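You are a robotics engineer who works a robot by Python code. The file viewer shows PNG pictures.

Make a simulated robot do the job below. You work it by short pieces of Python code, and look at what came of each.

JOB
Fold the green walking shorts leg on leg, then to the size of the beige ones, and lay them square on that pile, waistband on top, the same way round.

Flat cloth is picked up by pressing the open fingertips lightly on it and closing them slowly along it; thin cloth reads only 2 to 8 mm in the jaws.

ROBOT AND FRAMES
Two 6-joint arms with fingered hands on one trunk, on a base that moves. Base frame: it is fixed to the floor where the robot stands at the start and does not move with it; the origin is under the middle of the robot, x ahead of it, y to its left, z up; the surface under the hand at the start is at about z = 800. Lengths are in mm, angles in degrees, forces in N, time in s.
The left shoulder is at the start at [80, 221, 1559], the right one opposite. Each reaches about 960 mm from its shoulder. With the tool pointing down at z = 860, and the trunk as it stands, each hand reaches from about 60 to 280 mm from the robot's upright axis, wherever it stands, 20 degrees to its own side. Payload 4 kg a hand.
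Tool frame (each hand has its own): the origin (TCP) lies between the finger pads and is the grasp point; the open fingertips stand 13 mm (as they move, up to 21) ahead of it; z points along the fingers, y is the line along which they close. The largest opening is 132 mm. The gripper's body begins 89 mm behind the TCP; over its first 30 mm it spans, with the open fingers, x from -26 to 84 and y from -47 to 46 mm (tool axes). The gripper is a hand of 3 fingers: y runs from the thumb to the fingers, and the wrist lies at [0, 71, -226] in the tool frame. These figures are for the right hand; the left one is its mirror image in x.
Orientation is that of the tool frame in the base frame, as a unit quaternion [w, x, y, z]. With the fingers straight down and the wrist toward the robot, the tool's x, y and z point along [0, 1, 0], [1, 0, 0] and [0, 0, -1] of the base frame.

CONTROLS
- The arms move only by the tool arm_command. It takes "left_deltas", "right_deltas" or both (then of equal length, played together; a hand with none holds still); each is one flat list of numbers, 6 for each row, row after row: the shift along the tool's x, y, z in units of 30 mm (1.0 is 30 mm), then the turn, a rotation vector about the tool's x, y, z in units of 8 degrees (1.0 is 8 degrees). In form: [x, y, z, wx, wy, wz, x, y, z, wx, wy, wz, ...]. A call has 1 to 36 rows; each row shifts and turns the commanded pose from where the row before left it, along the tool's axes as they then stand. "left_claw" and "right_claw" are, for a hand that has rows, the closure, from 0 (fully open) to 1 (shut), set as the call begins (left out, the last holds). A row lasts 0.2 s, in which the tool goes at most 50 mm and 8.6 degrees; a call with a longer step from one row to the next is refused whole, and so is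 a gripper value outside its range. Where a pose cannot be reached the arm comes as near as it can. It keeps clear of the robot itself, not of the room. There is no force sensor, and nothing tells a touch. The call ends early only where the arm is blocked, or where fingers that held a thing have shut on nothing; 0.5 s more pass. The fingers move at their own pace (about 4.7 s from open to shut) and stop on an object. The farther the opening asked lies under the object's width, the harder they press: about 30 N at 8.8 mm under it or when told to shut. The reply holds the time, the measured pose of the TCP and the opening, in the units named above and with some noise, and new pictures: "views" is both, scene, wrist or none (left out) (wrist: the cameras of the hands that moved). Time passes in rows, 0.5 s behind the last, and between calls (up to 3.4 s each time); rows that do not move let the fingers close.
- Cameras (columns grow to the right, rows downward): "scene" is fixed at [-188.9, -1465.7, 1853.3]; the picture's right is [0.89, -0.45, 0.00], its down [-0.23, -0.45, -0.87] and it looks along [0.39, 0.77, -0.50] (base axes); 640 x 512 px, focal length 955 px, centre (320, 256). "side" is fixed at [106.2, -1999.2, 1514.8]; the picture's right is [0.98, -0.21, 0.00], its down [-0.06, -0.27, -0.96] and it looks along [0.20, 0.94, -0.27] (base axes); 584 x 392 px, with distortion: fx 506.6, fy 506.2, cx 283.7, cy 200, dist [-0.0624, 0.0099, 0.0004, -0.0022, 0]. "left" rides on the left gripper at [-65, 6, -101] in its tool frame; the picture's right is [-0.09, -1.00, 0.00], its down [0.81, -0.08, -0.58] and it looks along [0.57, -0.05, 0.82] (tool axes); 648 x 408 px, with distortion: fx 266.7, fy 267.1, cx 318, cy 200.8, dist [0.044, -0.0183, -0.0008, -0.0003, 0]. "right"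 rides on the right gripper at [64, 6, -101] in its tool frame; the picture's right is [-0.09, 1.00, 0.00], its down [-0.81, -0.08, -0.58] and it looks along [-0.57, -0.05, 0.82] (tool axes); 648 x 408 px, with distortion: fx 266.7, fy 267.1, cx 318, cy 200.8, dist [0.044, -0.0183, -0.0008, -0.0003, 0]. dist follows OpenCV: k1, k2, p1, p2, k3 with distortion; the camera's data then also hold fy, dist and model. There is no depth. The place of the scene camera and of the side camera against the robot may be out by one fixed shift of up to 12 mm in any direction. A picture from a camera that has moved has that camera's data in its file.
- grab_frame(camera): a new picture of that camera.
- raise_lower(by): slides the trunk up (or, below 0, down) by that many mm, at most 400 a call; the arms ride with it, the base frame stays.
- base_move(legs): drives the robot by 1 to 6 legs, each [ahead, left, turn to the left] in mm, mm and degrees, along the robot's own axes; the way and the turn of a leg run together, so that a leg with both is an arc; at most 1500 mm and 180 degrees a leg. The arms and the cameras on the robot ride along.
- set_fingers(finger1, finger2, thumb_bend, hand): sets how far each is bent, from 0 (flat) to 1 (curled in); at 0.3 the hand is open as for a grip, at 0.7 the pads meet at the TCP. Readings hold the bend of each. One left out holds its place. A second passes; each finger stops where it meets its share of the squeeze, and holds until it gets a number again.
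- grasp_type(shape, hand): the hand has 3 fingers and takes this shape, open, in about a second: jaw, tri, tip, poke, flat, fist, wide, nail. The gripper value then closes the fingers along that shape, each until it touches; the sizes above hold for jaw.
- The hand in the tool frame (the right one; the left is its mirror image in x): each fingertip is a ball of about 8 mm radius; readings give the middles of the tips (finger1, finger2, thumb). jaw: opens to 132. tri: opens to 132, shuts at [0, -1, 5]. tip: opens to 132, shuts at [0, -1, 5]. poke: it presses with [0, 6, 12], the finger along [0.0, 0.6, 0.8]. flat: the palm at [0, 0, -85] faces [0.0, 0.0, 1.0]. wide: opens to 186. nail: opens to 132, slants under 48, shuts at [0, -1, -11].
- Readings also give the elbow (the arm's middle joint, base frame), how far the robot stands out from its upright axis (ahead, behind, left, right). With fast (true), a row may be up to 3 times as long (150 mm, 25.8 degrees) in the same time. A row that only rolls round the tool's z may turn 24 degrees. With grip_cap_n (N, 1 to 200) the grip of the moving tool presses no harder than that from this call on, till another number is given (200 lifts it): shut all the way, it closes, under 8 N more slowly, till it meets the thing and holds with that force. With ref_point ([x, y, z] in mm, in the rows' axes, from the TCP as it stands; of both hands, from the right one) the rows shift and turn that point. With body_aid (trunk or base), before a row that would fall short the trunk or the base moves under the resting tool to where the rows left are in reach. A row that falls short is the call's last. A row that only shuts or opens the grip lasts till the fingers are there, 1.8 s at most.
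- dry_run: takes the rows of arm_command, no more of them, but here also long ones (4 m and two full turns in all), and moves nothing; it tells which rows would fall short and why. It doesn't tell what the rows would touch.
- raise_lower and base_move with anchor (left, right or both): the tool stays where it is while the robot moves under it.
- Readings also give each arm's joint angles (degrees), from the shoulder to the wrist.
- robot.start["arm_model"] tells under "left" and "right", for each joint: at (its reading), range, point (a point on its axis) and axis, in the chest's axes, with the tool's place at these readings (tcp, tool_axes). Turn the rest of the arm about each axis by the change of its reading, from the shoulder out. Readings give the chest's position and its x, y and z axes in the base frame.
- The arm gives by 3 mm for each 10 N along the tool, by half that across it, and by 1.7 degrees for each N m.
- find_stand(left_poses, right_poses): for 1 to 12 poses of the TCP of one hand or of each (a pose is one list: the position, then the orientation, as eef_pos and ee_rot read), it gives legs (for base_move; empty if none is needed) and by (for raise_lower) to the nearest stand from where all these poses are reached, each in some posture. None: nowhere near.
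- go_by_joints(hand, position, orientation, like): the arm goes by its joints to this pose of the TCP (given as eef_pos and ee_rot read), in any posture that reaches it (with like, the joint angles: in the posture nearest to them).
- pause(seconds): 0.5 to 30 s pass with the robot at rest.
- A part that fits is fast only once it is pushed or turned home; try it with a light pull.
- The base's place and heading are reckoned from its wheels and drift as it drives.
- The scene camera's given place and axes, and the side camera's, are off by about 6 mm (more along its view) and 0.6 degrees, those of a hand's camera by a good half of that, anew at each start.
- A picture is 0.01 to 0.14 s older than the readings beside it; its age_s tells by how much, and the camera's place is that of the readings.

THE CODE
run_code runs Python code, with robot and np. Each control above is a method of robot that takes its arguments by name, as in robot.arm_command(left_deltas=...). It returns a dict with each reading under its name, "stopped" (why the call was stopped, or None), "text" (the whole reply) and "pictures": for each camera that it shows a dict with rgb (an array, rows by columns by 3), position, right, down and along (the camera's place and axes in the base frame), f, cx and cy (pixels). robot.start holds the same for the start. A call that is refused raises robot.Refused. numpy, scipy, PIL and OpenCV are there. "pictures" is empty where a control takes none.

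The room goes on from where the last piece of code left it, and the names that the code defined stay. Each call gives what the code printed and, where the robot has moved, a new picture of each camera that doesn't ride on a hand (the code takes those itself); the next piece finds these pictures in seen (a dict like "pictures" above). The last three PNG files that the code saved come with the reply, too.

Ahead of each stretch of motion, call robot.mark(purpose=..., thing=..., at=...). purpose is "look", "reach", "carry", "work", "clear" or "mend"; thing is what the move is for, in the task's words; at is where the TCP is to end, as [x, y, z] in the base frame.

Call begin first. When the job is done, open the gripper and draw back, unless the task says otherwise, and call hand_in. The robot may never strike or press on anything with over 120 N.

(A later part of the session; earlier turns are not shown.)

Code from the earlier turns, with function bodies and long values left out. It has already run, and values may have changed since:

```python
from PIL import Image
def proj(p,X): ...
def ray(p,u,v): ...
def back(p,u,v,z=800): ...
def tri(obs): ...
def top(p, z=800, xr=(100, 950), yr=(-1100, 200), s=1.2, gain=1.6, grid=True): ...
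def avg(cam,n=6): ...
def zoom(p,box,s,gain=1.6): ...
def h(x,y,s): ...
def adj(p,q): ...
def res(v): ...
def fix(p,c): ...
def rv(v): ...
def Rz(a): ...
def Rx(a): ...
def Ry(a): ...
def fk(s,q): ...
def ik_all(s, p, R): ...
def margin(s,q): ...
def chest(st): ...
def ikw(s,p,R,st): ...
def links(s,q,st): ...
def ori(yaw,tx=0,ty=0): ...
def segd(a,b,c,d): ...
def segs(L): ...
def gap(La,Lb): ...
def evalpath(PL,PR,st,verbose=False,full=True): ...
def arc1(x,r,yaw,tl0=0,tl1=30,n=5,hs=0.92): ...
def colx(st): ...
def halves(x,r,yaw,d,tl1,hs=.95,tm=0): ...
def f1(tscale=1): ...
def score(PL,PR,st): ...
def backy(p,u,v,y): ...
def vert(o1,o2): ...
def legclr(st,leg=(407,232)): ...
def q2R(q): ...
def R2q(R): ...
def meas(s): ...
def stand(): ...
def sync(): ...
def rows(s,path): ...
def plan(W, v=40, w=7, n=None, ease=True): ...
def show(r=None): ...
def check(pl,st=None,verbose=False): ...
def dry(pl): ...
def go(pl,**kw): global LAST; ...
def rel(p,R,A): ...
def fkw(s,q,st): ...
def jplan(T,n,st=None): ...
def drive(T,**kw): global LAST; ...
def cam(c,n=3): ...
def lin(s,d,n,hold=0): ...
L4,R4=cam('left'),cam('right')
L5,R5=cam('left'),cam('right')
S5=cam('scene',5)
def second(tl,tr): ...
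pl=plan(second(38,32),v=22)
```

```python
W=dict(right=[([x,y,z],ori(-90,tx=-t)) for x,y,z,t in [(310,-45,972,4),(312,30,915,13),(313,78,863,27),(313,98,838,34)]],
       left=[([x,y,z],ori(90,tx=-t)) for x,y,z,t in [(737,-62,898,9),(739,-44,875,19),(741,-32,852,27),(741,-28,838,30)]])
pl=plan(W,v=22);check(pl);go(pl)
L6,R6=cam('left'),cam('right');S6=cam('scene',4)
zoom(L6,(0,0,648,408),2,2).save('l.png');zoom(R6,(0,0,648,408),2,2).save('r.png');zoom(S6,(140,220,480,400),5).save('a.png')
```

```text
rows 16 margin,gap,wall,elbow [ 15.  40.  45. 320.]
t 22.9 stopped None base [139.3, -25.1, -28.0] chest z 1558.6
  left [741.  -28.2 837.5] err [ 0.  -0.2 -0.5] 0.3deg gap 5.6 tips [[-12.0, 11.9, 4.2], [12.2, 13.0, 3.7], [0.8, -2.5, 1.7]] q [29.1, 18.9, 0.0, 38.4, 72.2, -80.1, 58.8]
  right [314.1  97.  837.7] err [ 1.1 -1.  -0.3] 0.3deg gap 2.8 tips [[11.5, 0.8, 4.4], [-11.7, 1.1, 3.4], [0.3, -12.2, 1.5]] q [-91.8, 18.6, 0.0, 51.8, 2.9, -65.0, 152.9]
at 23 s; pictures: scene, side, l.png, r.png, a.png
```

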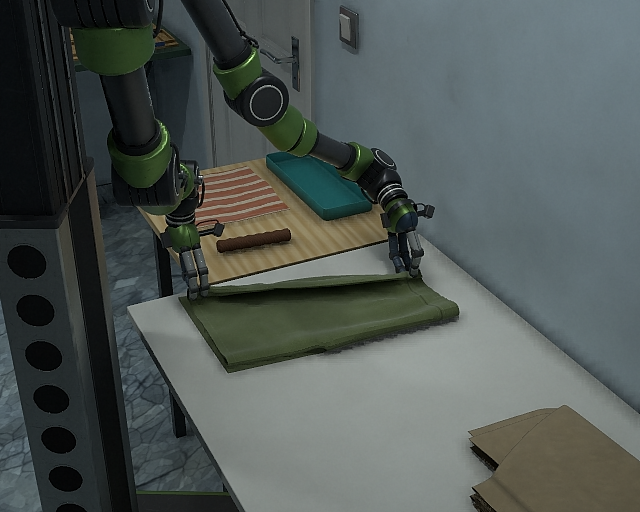

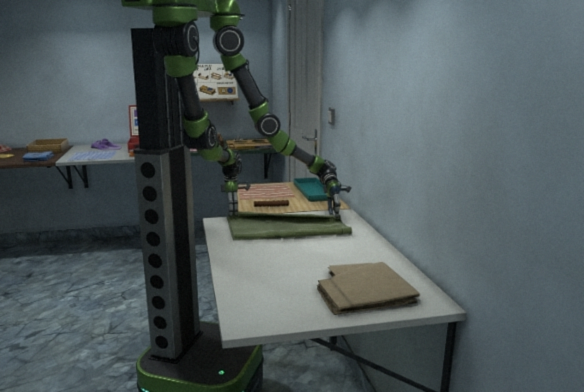

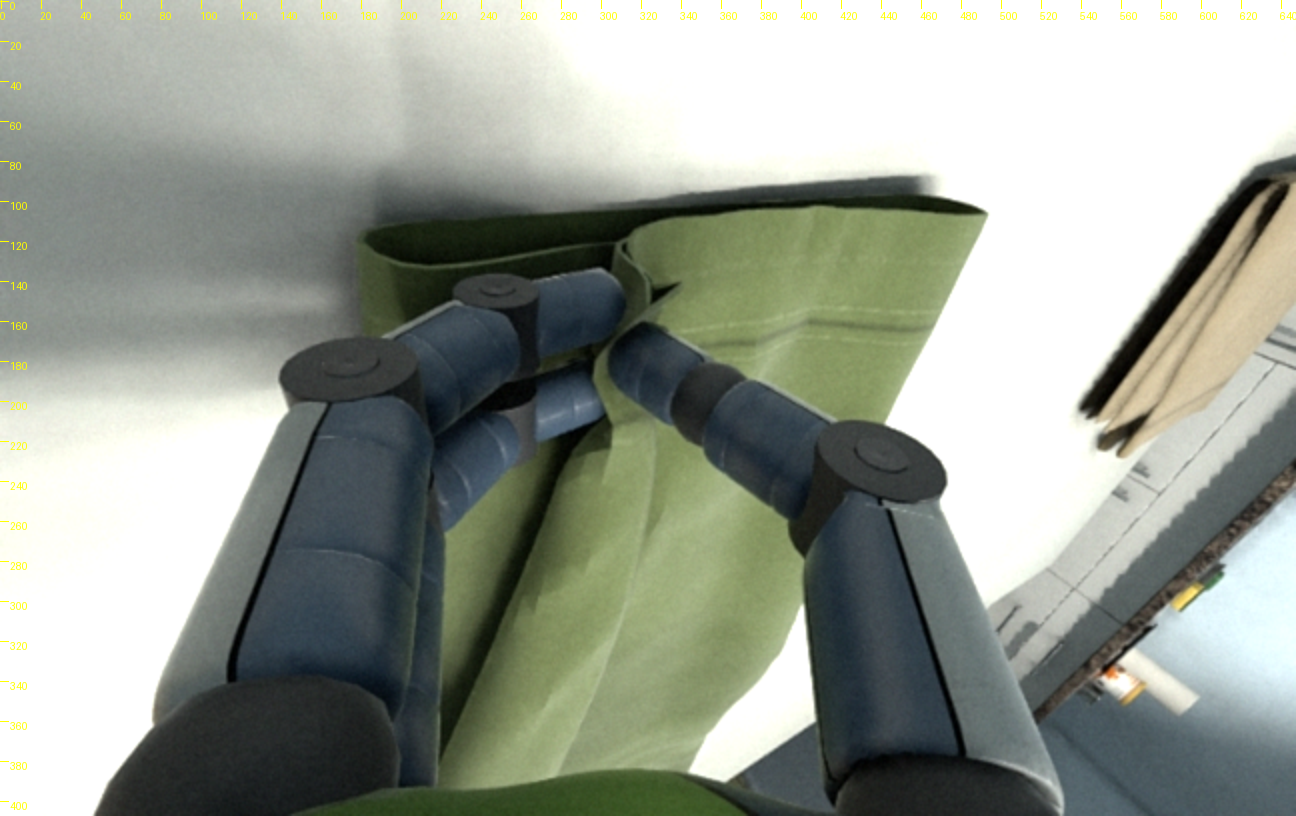

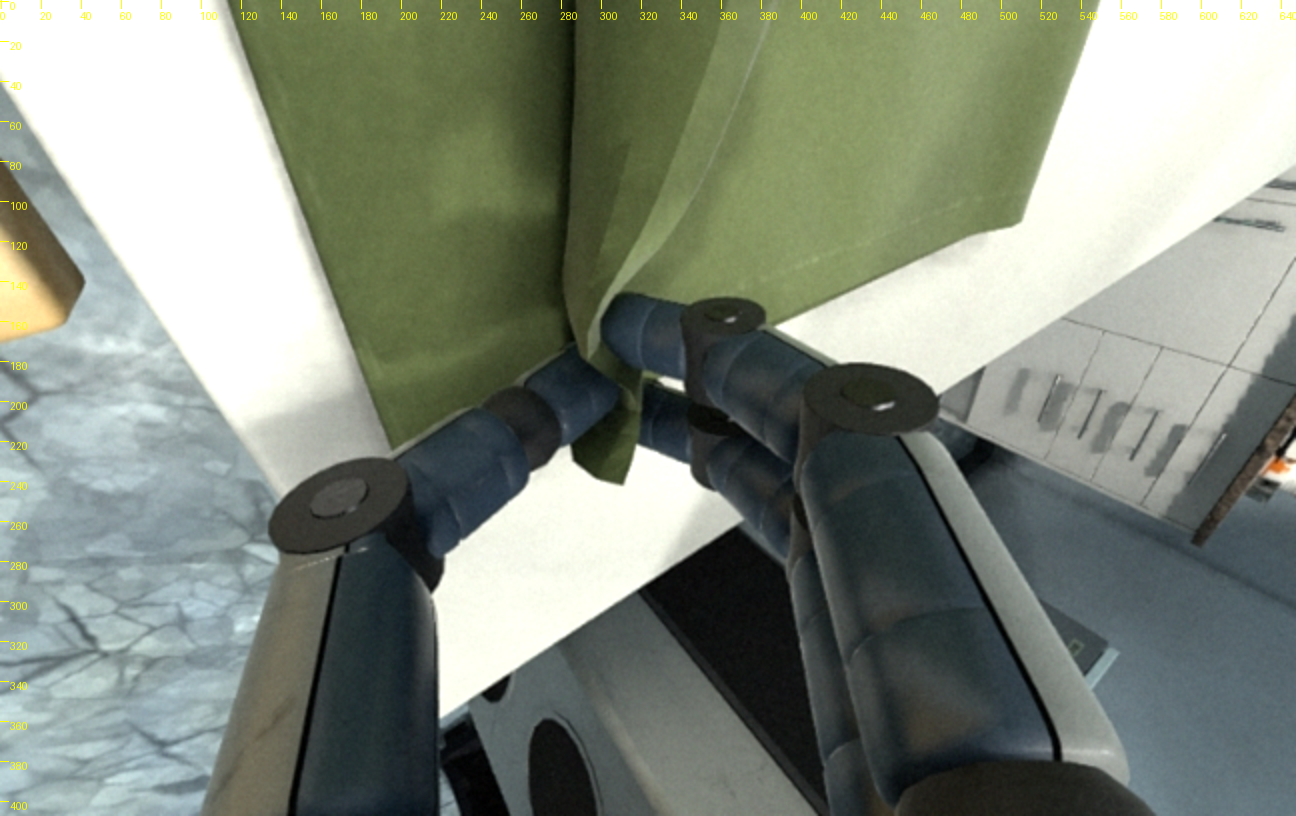

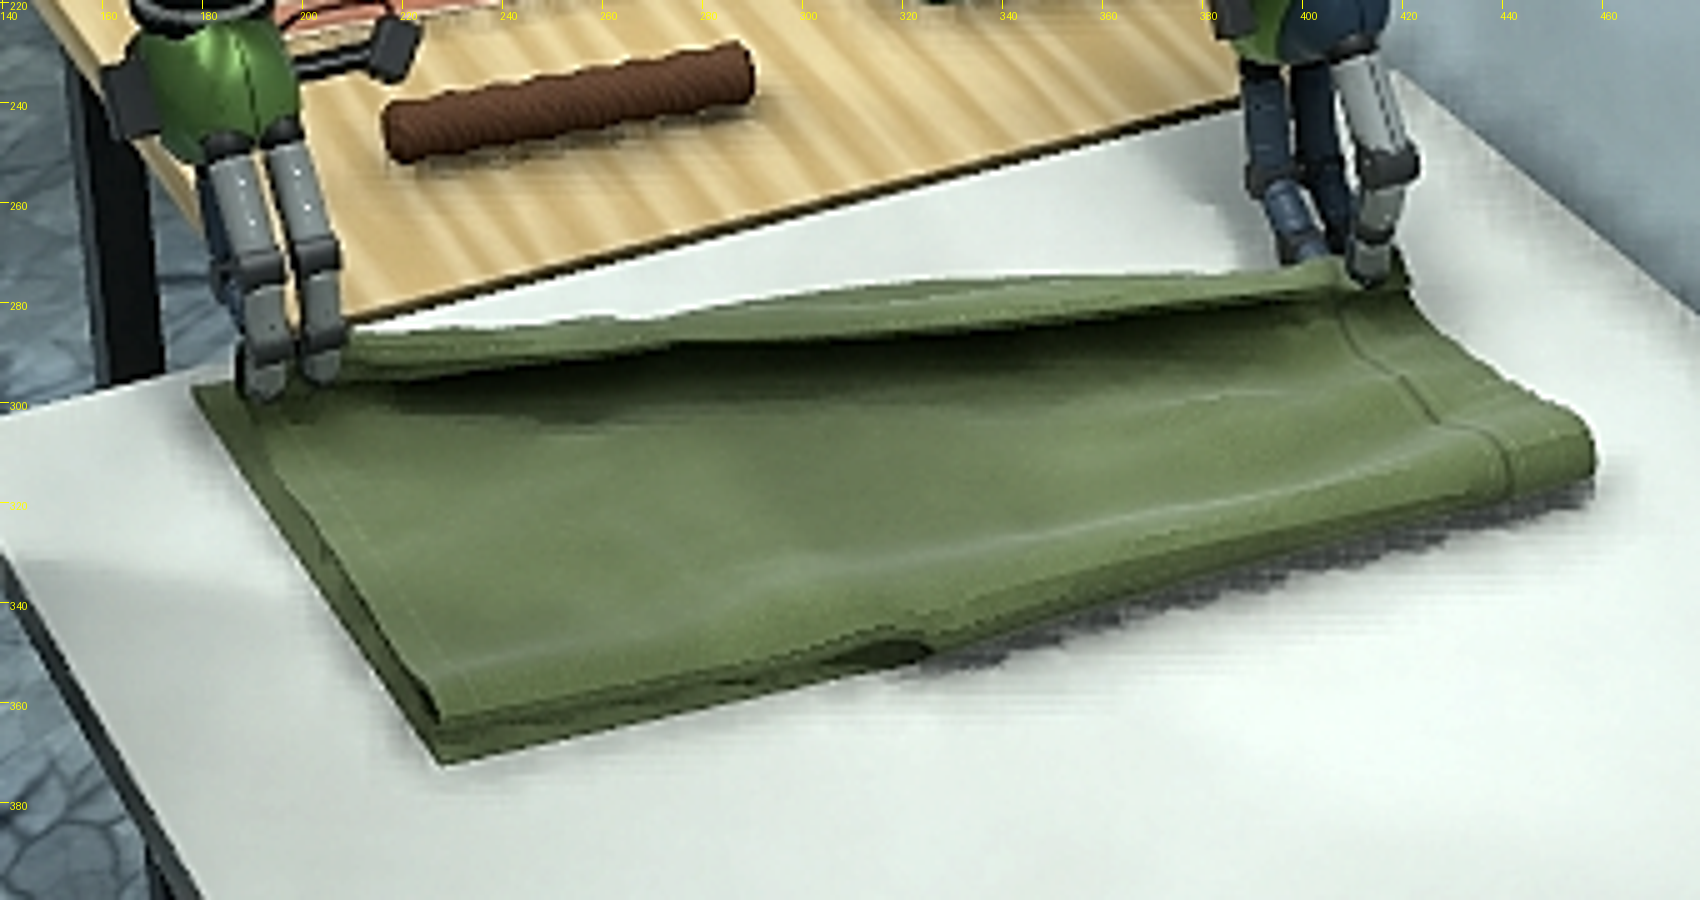

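```python
print('inner top',back(S6,227.5,363,812).round(),'lower',back(S6,227.5,372.5,804).round())
robot.mark(purpose='clear',thing='let go of the green shorts',at=[311,93,835])
pl=dict(left=lin('left',[-1,0,-1],3,3),right=lin('right',[-3,-5,-3],3,3))
go(pl,left_claw=0.76,right_claw=0.76)
L7,R7=cam('left'),cam('right');S7=cam('scene',4)
zoom(L7,(0,0,648,408),2,2).save('l.png');zoom(R7,(0,0,648,408),2,2).save('r.png');zoom(S7,(140,220,480,400),5).save('a.png')
```

```text
inner top [ 292. -120.  812.] lower [ 285. -137.  804.]
t 25.4 stopped None base [139.2, -25.1, -28.0] chest z 1558.6
  left [739.7 -28.9 836.6] err [-0.3 -0.9 -0.4] 0.3deg gap 32.4 tips [[-11.6, 23.3, 5.4], [12.0, 23.6, 4.6], [-0.4, -24.9, 3.9]] q [29.0, 18.8, 0.0, 38.4, 72.3, -79.9, 58.7]
  right [311.   92.4 834.6] err [ 1.  -0.6 -0.4] 0.2deg gap 31.2 tips [[12.4, 22.9, 4.7], [-12.1, 24.4, 4.5], [-0.1, -25.6, 4.0]] q [-91.8, 17.8, 0.0, 52.5, 3.0, -64.8, 152.9]
at 25 s; pictures: scene, side, l.png, r.png, a.png
```

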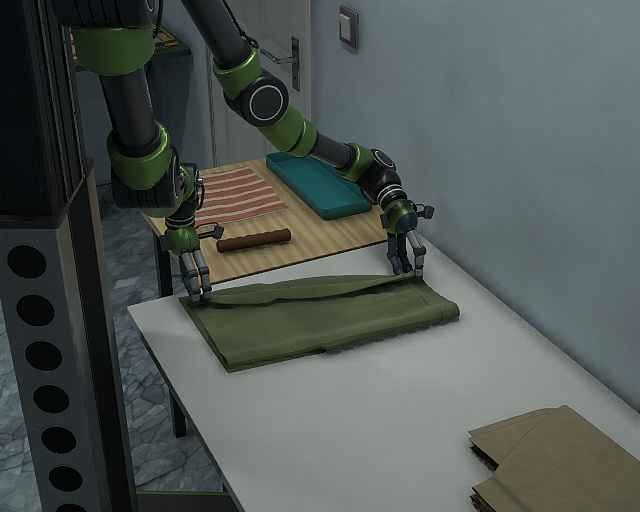

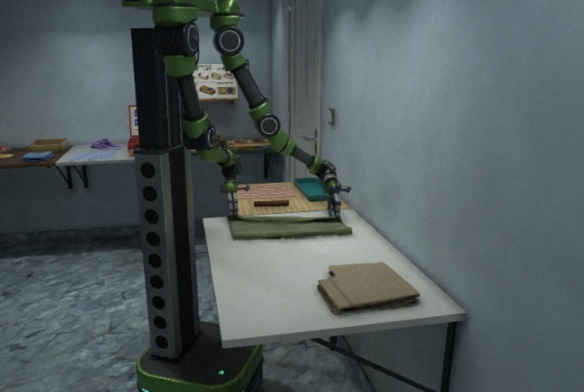

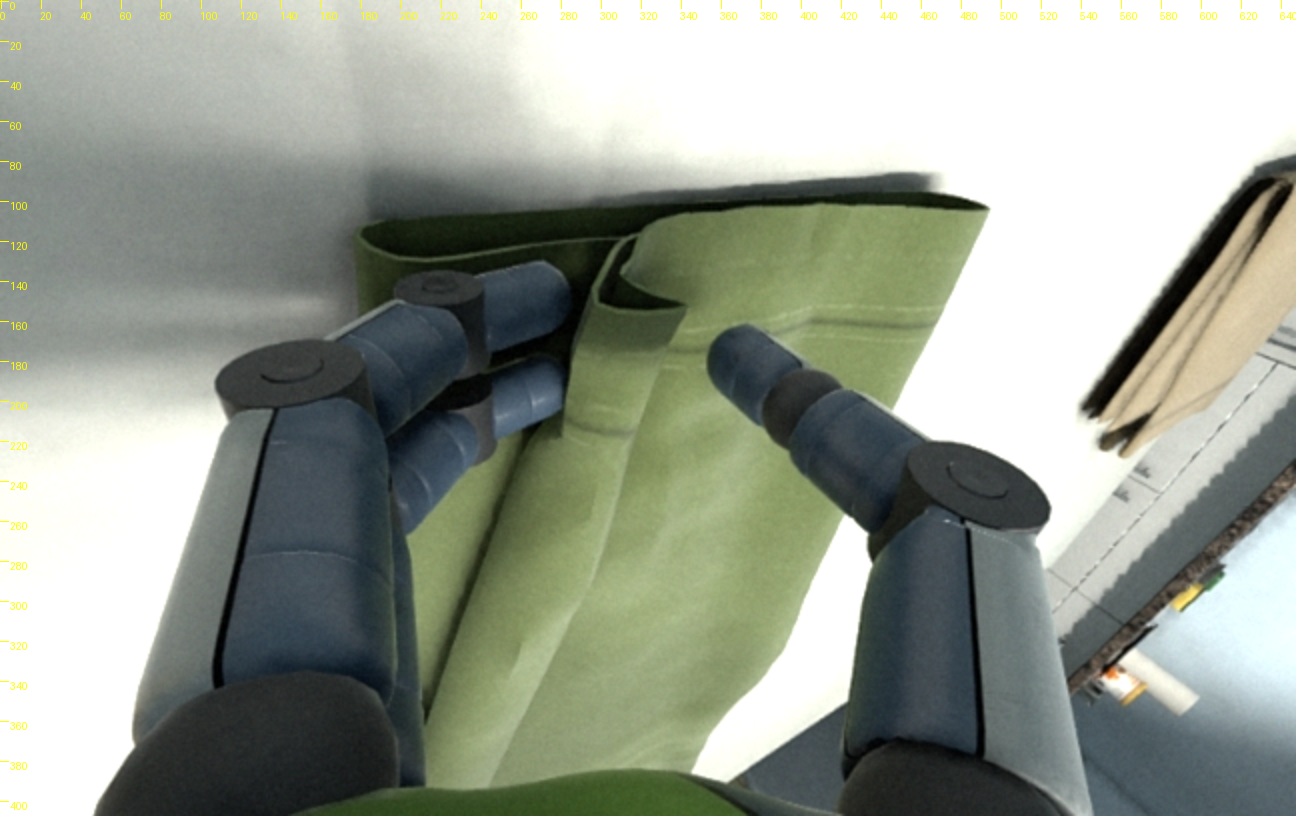

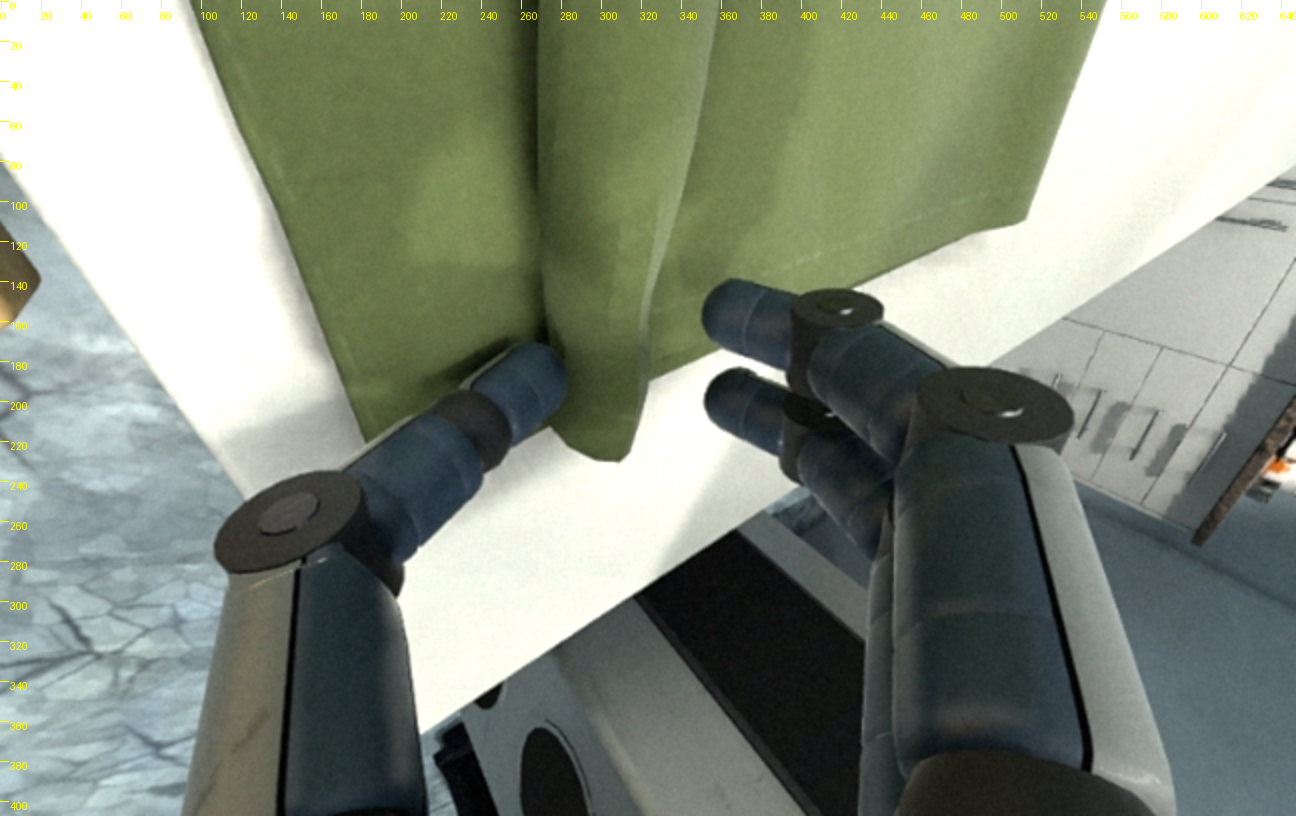

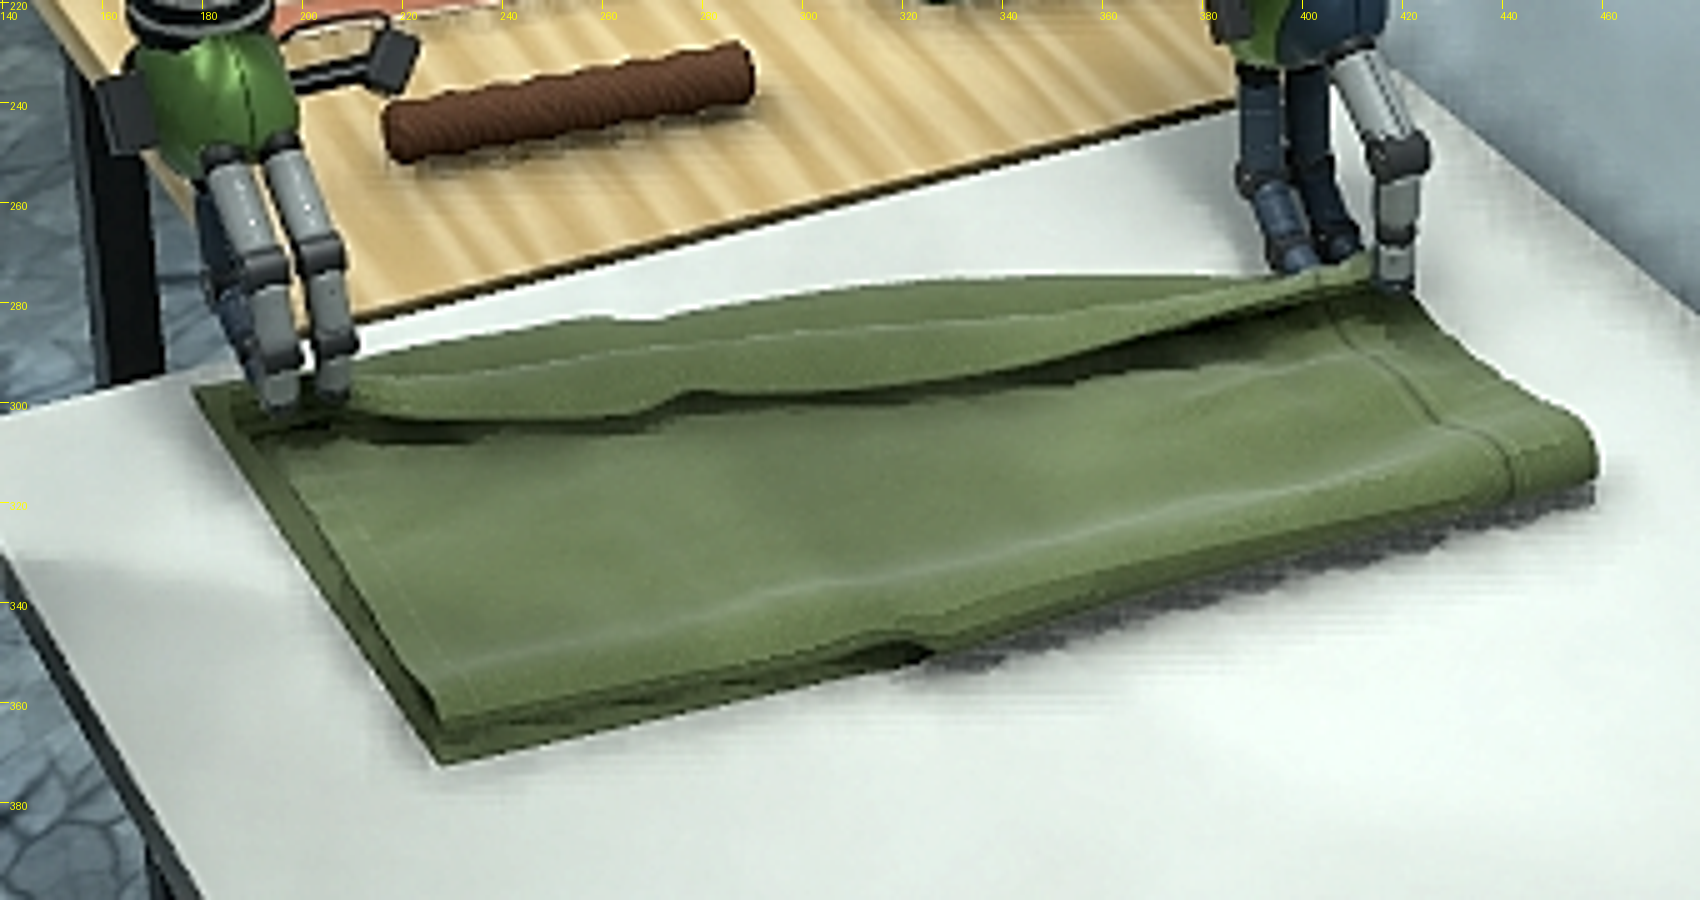

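```python
def curve3d(pa,pts,pb,poly):
    poly=np.array(poly,float);t=np.linspace(0,len(poly)-1,120)
    pp=np.stack([np.interp(t,range(len(poly)),poly[:,i]) for i in (0,1)],1);out=[]
    for u,v in pts:
        c=[tri([(pa,u,v),(pb,*q)]) for q in pp];k=int(np.argmin([e[1][0] for e in c]));out.append(c[k][0]);print((u,v),c[k][0].round(),round(c[k][1][0],1))
    return out
def zp(pts,box,s): return [(box[0]+x/s-.5,box[1]+y/s-.5) for x,y in pts]
edge=zp([(300,400),(335,405),(420,418),(520,421),(640,418),(685,398),(780,397),(900,386),(1000,365),(1100,338),(1250,298),(1370,275)],(140,220),5)
_=curve3d(L7,[(325,190),(316,217),(302,262),(295,293),(270,340),(245,390)],S7,edge)
_=curve3d(R7,[(357,0),(345,70),(325,150)],S7,edge)
loop=zp([(340,380),(420,378),(620,350),(800,333),(1000,316),(1200,288),(1330,268)],(140,220),5)
print([back(S7,u,v,822).round() for u,v in loop])
```

```text
(325, 190) [736. -34. 834.] 0.0
(316, 217) [721. -31. 834.] 0.7
(302, 262) [688. -26. 832.] 0.1
(295, 293) [657. -24. 830.] 0.8
(270, 340) [599. -10. 822.] 0.4
(245, 390) [517.  11. 814.] 0.2
(357, 0) [379.  53. 817.] 0.5
(345, 70) [355.  62. 820.] 0.6
(325, 150) [326.  79. 825.] 0.3
[array([337.,  99., 822.]), array([366.,  86., 822.]), array([447.,  69., 822.]), array([519.,  48., 822.]), array([598.,  23., 822.]), array([683.,   5., 822.]), array([740.,  -5., 822.])]
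at 25 s; pictures: none, as the robot has not moved
```

```python
def bytip(tip,R,off): return (np.array(tip,float)-R@np.array(off,float),R)
oL,oR=(0,-25,4),(0,24,4.5)
W=dict(left=[bytip(t,ori(90,tx=a),oL) for t,a in [((695,-54,846),-2),((648,-42,827),20),((636,-25,821),20),((605,40,821),20),((580,95,823),20),((580,112,855),15)]],
       right=[bytip(t,ori(-90,tx=a),oR) for t,a in [((325,46,846),-4),((348,36,827),20),((352,50,821),20),((366,100,821),20),((376,142,823),20),((376,152,855),15)]])
pl=plan(W,v=13,w=7);check(pl,verbose=True)
```

```text
[737. -28. 839.] [ 29.  18.  40.  70. -79.  60.] [311.  91. 837.] [-91.  17.  54.   4. -63. 152.] m 16 gap 97 wall 49 elbow 348
[730. -29. 842.] [ 27.  13.  50.  66. -78.  67.] [313.  87. 841.] [-90.  12.  62.   7. -62. 149.] m 17 gap 64 wall 57 elbow 338
[720. -29. 846.] [ 24.  10.  59.  59. -75.  74.] [316.  81. 845.] [-87.   6.  71.  12. -60. 144.] m 20 gap 38 wall 67 elbow 329
[709. -29. 848.] [ 21.   7.  66.  53. -74.  81.] [320.  76. 848.] [-84.   2.  76.  18. -57. 139.] m 23 gap 31 wall 77 elbow 324
[698. -29. 849.] [ 17.   5.  70.  46. -72.  88.] [324.  72. 849.] [-80.  -2.  80.  25. -53. 132.] m 27 gap 39 wall 88 elbow 321
[687. -29. 849.] [ 13.   3.  74.  39. -71.  93.] [329.  67. 848.] [-77.  -4.  81.  34. -50. 123.] m 30 gap 56 wall 100 elbow 320
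[673. -27. 846.] [ 10.   2.  76.  33. -70.  99.] [335.  63. 846.] [-72.  -6.  81.  44. -48. 112.] m 35 gap 79 wall 113 elbow 320
[660. -24. 843.] [  6.   1.  76.  26. -69. 104.] [342.  59. 843.] [-68.  -7.  80.  55. -48. 100.] m 39 gap 96 wall 126 elbow 320
[649. -21. 840.] [  3.   1.  76.  20. -69. 110.] [347.  57. 840.] [-64.  -7.  77.  66. -49.  89.] m 43 gap 110 wall 137 elbow 320
[642. -13. 836.] [  3.  -0.  77.  19. -69. 110.] [350.  62. 836.] [-64.  -6.  75.  69. -49.  86.] m 43 gap 109 wall 145 elbow 320
[635.  -2. 833.] [  4.  -2.  78.  19. -69. 108.] [352.  72. 833.] [-65.  -5.  73.  69. -48.  86.] m 42 gap 103 wall 151 elbow 320
[629.   9. 833.] [  5.  -3.  80.  20. -70. 107.] [355.  81. 833.] [-66.  -4.  72.  69. -47.  87.] m 41 gap 97 wall 157 elbow 320
[624.  21. 833.] [  6.  -5.  81.  20. -70. 106.] [357.  89. 833.] [-67.  -3.  70.  69. -46.  87.] m 40 gap 91 wall 162 elbow 320
[618.  32. 833.] [  8.  -6.  82.  20. -71. 104.] [360.  98. 833.] [-68.  -2.  69.  70. -45.  87.] m 39 gap 85 wall 168 elbow 320
[613.  44. 833.] [ 10.  -7.  84.  20. -71. 103.] [362. 107. 833.] [-69.  -0.  68.  70. -44.  87.] m 38 gap 79 wall 173 elbow 320
[608.  56. 833.] [ 11.  -9.  85.  20. -72. 101.] [365. 116. 833.] [-70.   1.  66.  70. -44.  88.] m 37 gap 73 wall 178 elbow 320
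[602.  67. 833.] [ 13. -10.  86.  20. -72.  99.] [367. 125. 833.] [-71.   2.  65.  70. -43.  88.] m 36 gap 68 wall 184 elbow 321
[596.  80. 833.] [ 15. -11.  87.  20. -73.  97.] [370. 135. 834.] [-71.   4.  63.  71. -42.  88.] m 36 gap 62 wall 190 elbow 322
[589.  92. 834.] [ 18. -13.  89.  20. -74.  95.] [372. 145. 834.] [-72.   5.  61.  71. -41.  88.] m 35 gap 56 wall 197 elbow 323
[583. 104. 834.] [ 20. -14.  90.  21. -74.  93.] [375. 154. 834.] [-73.   6.  60.  71. -41.  88.] m 34 gap 50 wall 203 elbow 324
[580. 114. 835.] [ 22. -14.  90.  21. -75.  91.] [376. 161. 835.] [-74.   7.  59.  71. -40.  88.] m 33 gap 47 wall 206 elbow 324
[580. 122. 838.] [ 25. -15.  91.  22. -76.  88.] [376. 166. 838.] [-75.   8.  59.  68. -39.  91.] m 32 gap 41 wall 206 elbow 325
[580. 129. 849.] [ 28. -15.  94.  23. -79.  86.] [376. 171. 849.] [-76.   8.  62.  62. -40.  98.] m 31 gap 30 wall 206 elbow 325
[580. 133. 860.] [ 30. -16.  96.  25. -82.  84.] [376. 173. 860.] [-76.   8.  65.  57. -41. 104.] m 31 gap 22 wall 206 elbow 326
[580. 135. 865.] [ 31. -16.  97.  25. -83.  84.] [376. 174. 866.] [-77.   8.  66.  55. -42. 106.] m 30 gap 18 wall 206 elbow 326
rows 25 margin,gap,wall,elbow [ 16.  18.  49. 320.]
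at 25 s; pictures: none, as the robot has not moved
```

```python
robot.mark(purpose='mend',thing='brush the turned-over side edge of the green shorts flat',at=[595,125,838])
W=dict(left=[bytip(t,ori(90,tx=a),oL) for t,a in [((700,-54,846),-2),((648,-42,827),20),((636,-25,821),20),((610,40,821),20),((595,98,824),20)]],
       right=[bytip(t,ori(-90,tx=a),oR) for t,a in [((322,44,844),0),((346,36,827),20),((350,50,821),20),((362,100,821),20),((368,143,824),20)]])
pl=plan(W,v=13,w=7);check(pl);go(pl)
L8,R8=cam('left'),cam('right');S8=cam('scene',4)
zoom(L8,(0,0,648,408),2,2).save('l.png');zoom(R8,(0,0,648,408),2,2).save('r.png');zoom(S8,(140,220,480,400),5).save('a.png')
```

```text
rows 23 margin,gap,wall,elbow [ 16.  42.  48. 320.]
t 30.5 stopped None base [139.2, -25.1, -28.0] chest z 1558.6
  left [594.5 119.8 837.3] err [-0.5 -0.3  1. ] 0.1deg gap 32.4 tips [[-11.6, 23.3, 5.4], [12.0, 23.6, 4.6], [-0.4, -24.9, 3.9]] q [22.3, -12.8, 0.0, 90.4, 20.4, -76.3, 91.1]
  right [368.1 163.9 836.4] err [ 0.1 -0.1 -0. ] 0.1deg gap 31.2 tips [[12.4, 22.9, 4.7], [-12.1, 24.4, 4.5], [-0.1, -25.6, 4.0]] q [-74.5, 5.7, 0.0, 62.0, 69.3, -39.5, 90.6]
at 31 s; pictures: scene, side, l.png, r.png, a.png
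```

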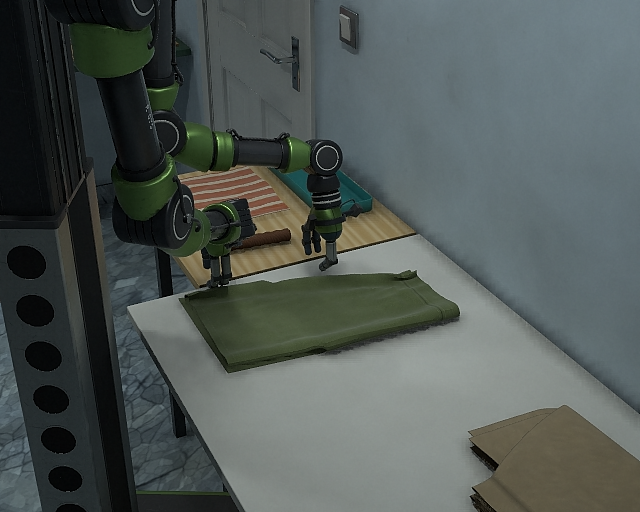

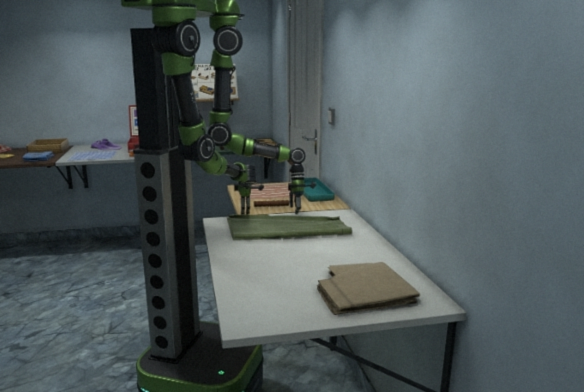

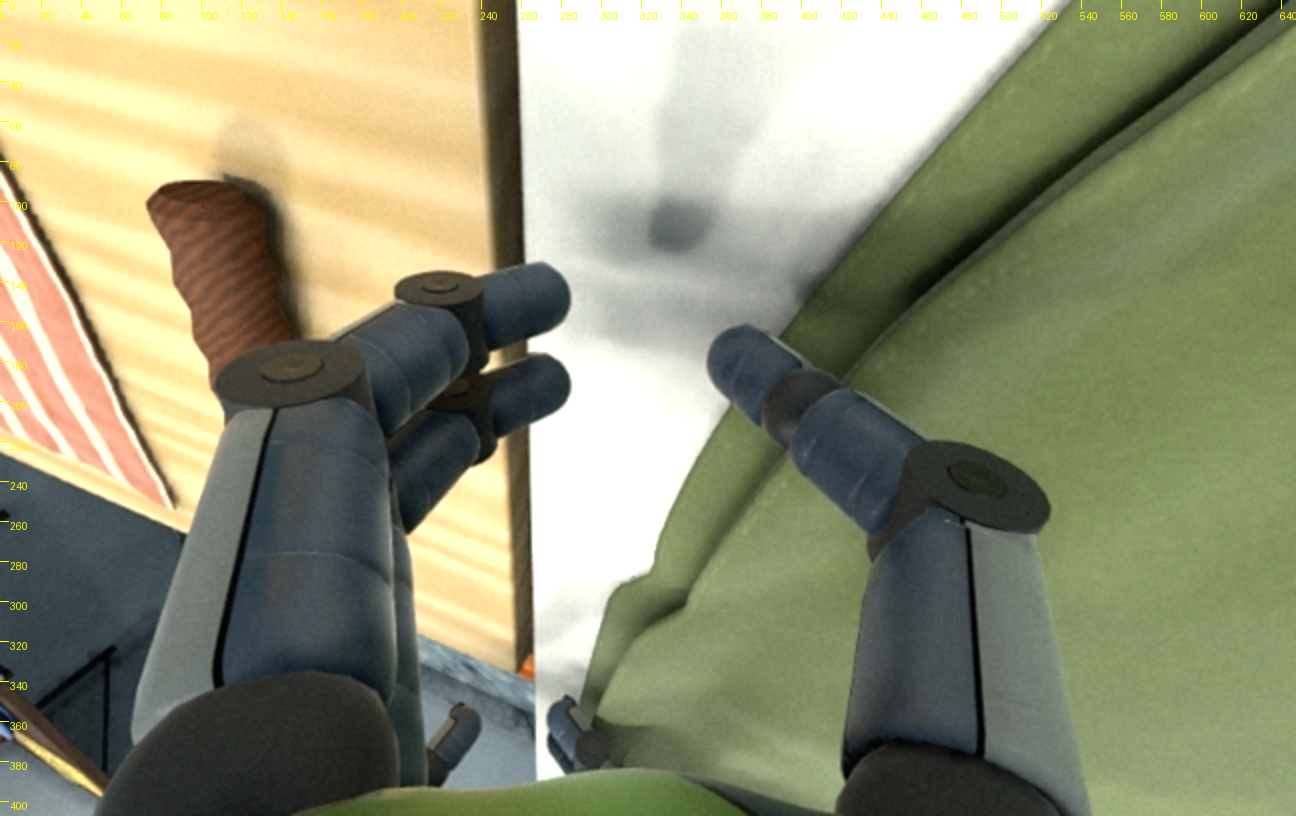

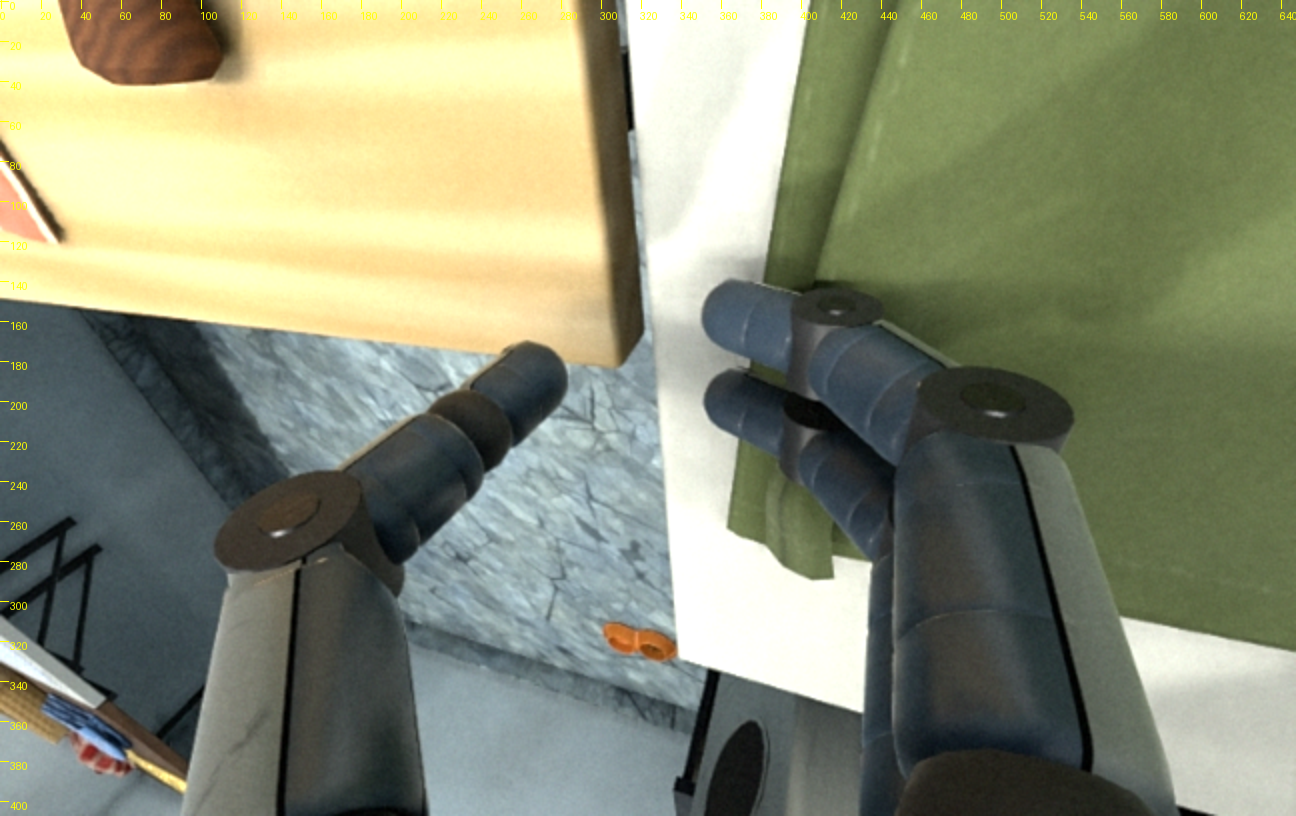

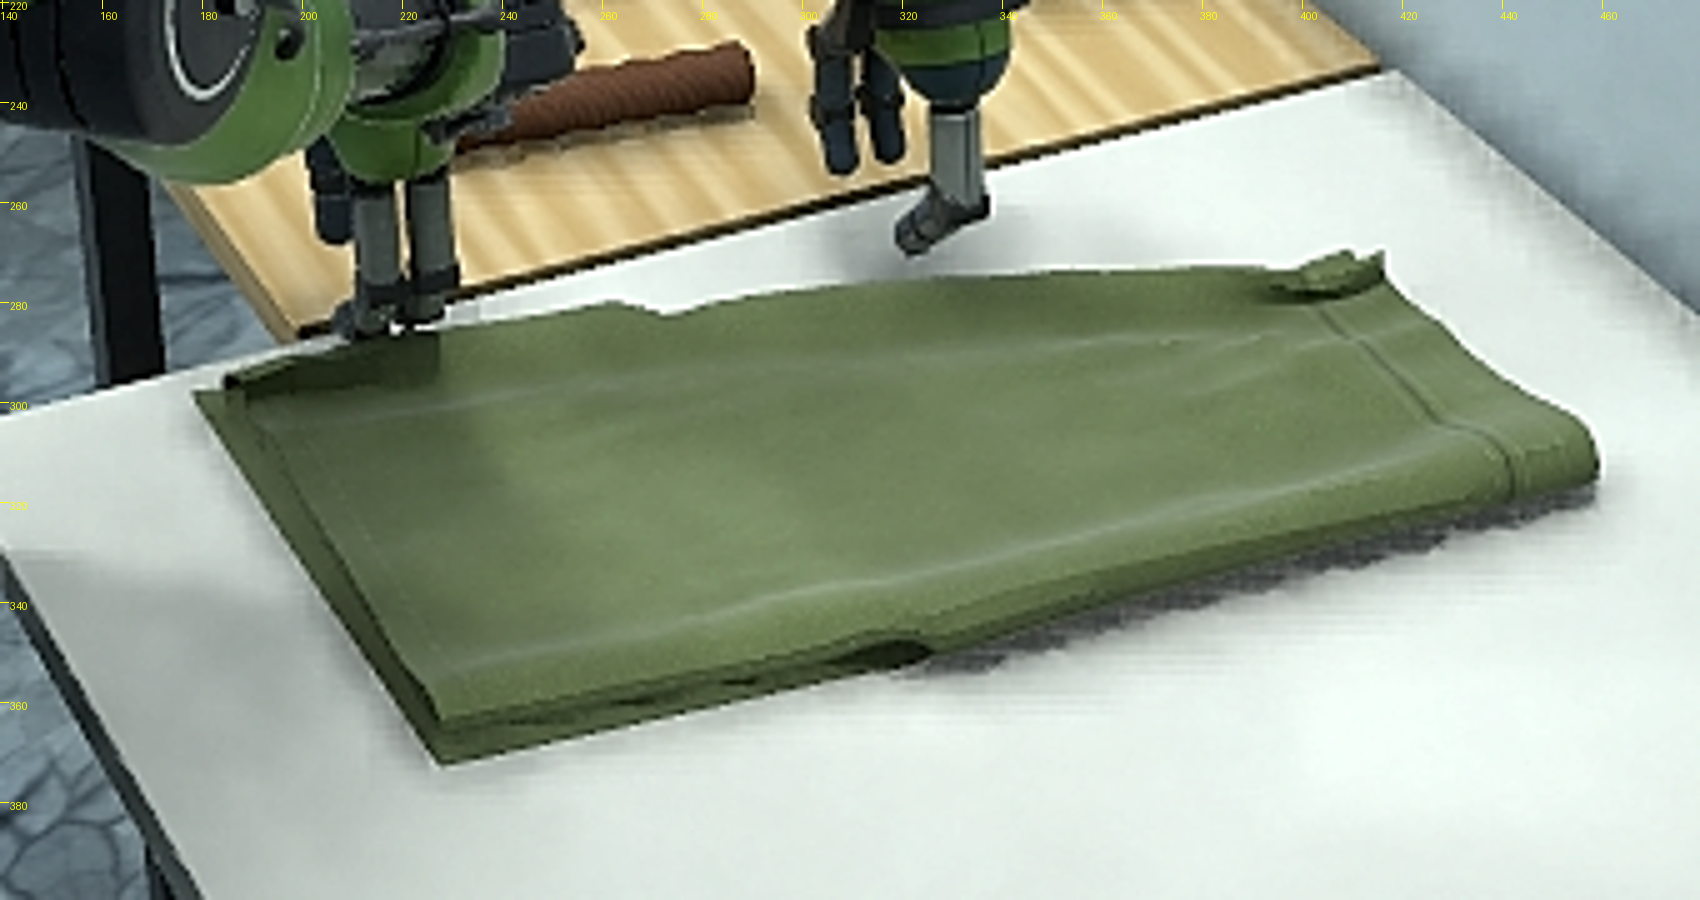

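```python
S8=cam('scene',10);D8=cam('side',10);R8=cam('right',6)
a=zoom(S8,(170,270,240,320),12,2.2);b=zoom(S8,(380,255,470,330),8,2.2)
im=Image.new('RGB',(1560,600));im.paste(a,(0,0));im.paste(b,(840,0));im.save('a.png')
zoom(R8,(340,200,480,320),8,1.8).save('r.png')
top(S8,z=810,xr=(200,850),yr=(-300,250),s=2,gain=1.6).save('c.png')
```

```text
at 31 s; pictures: a.png, r.png, c.png
```

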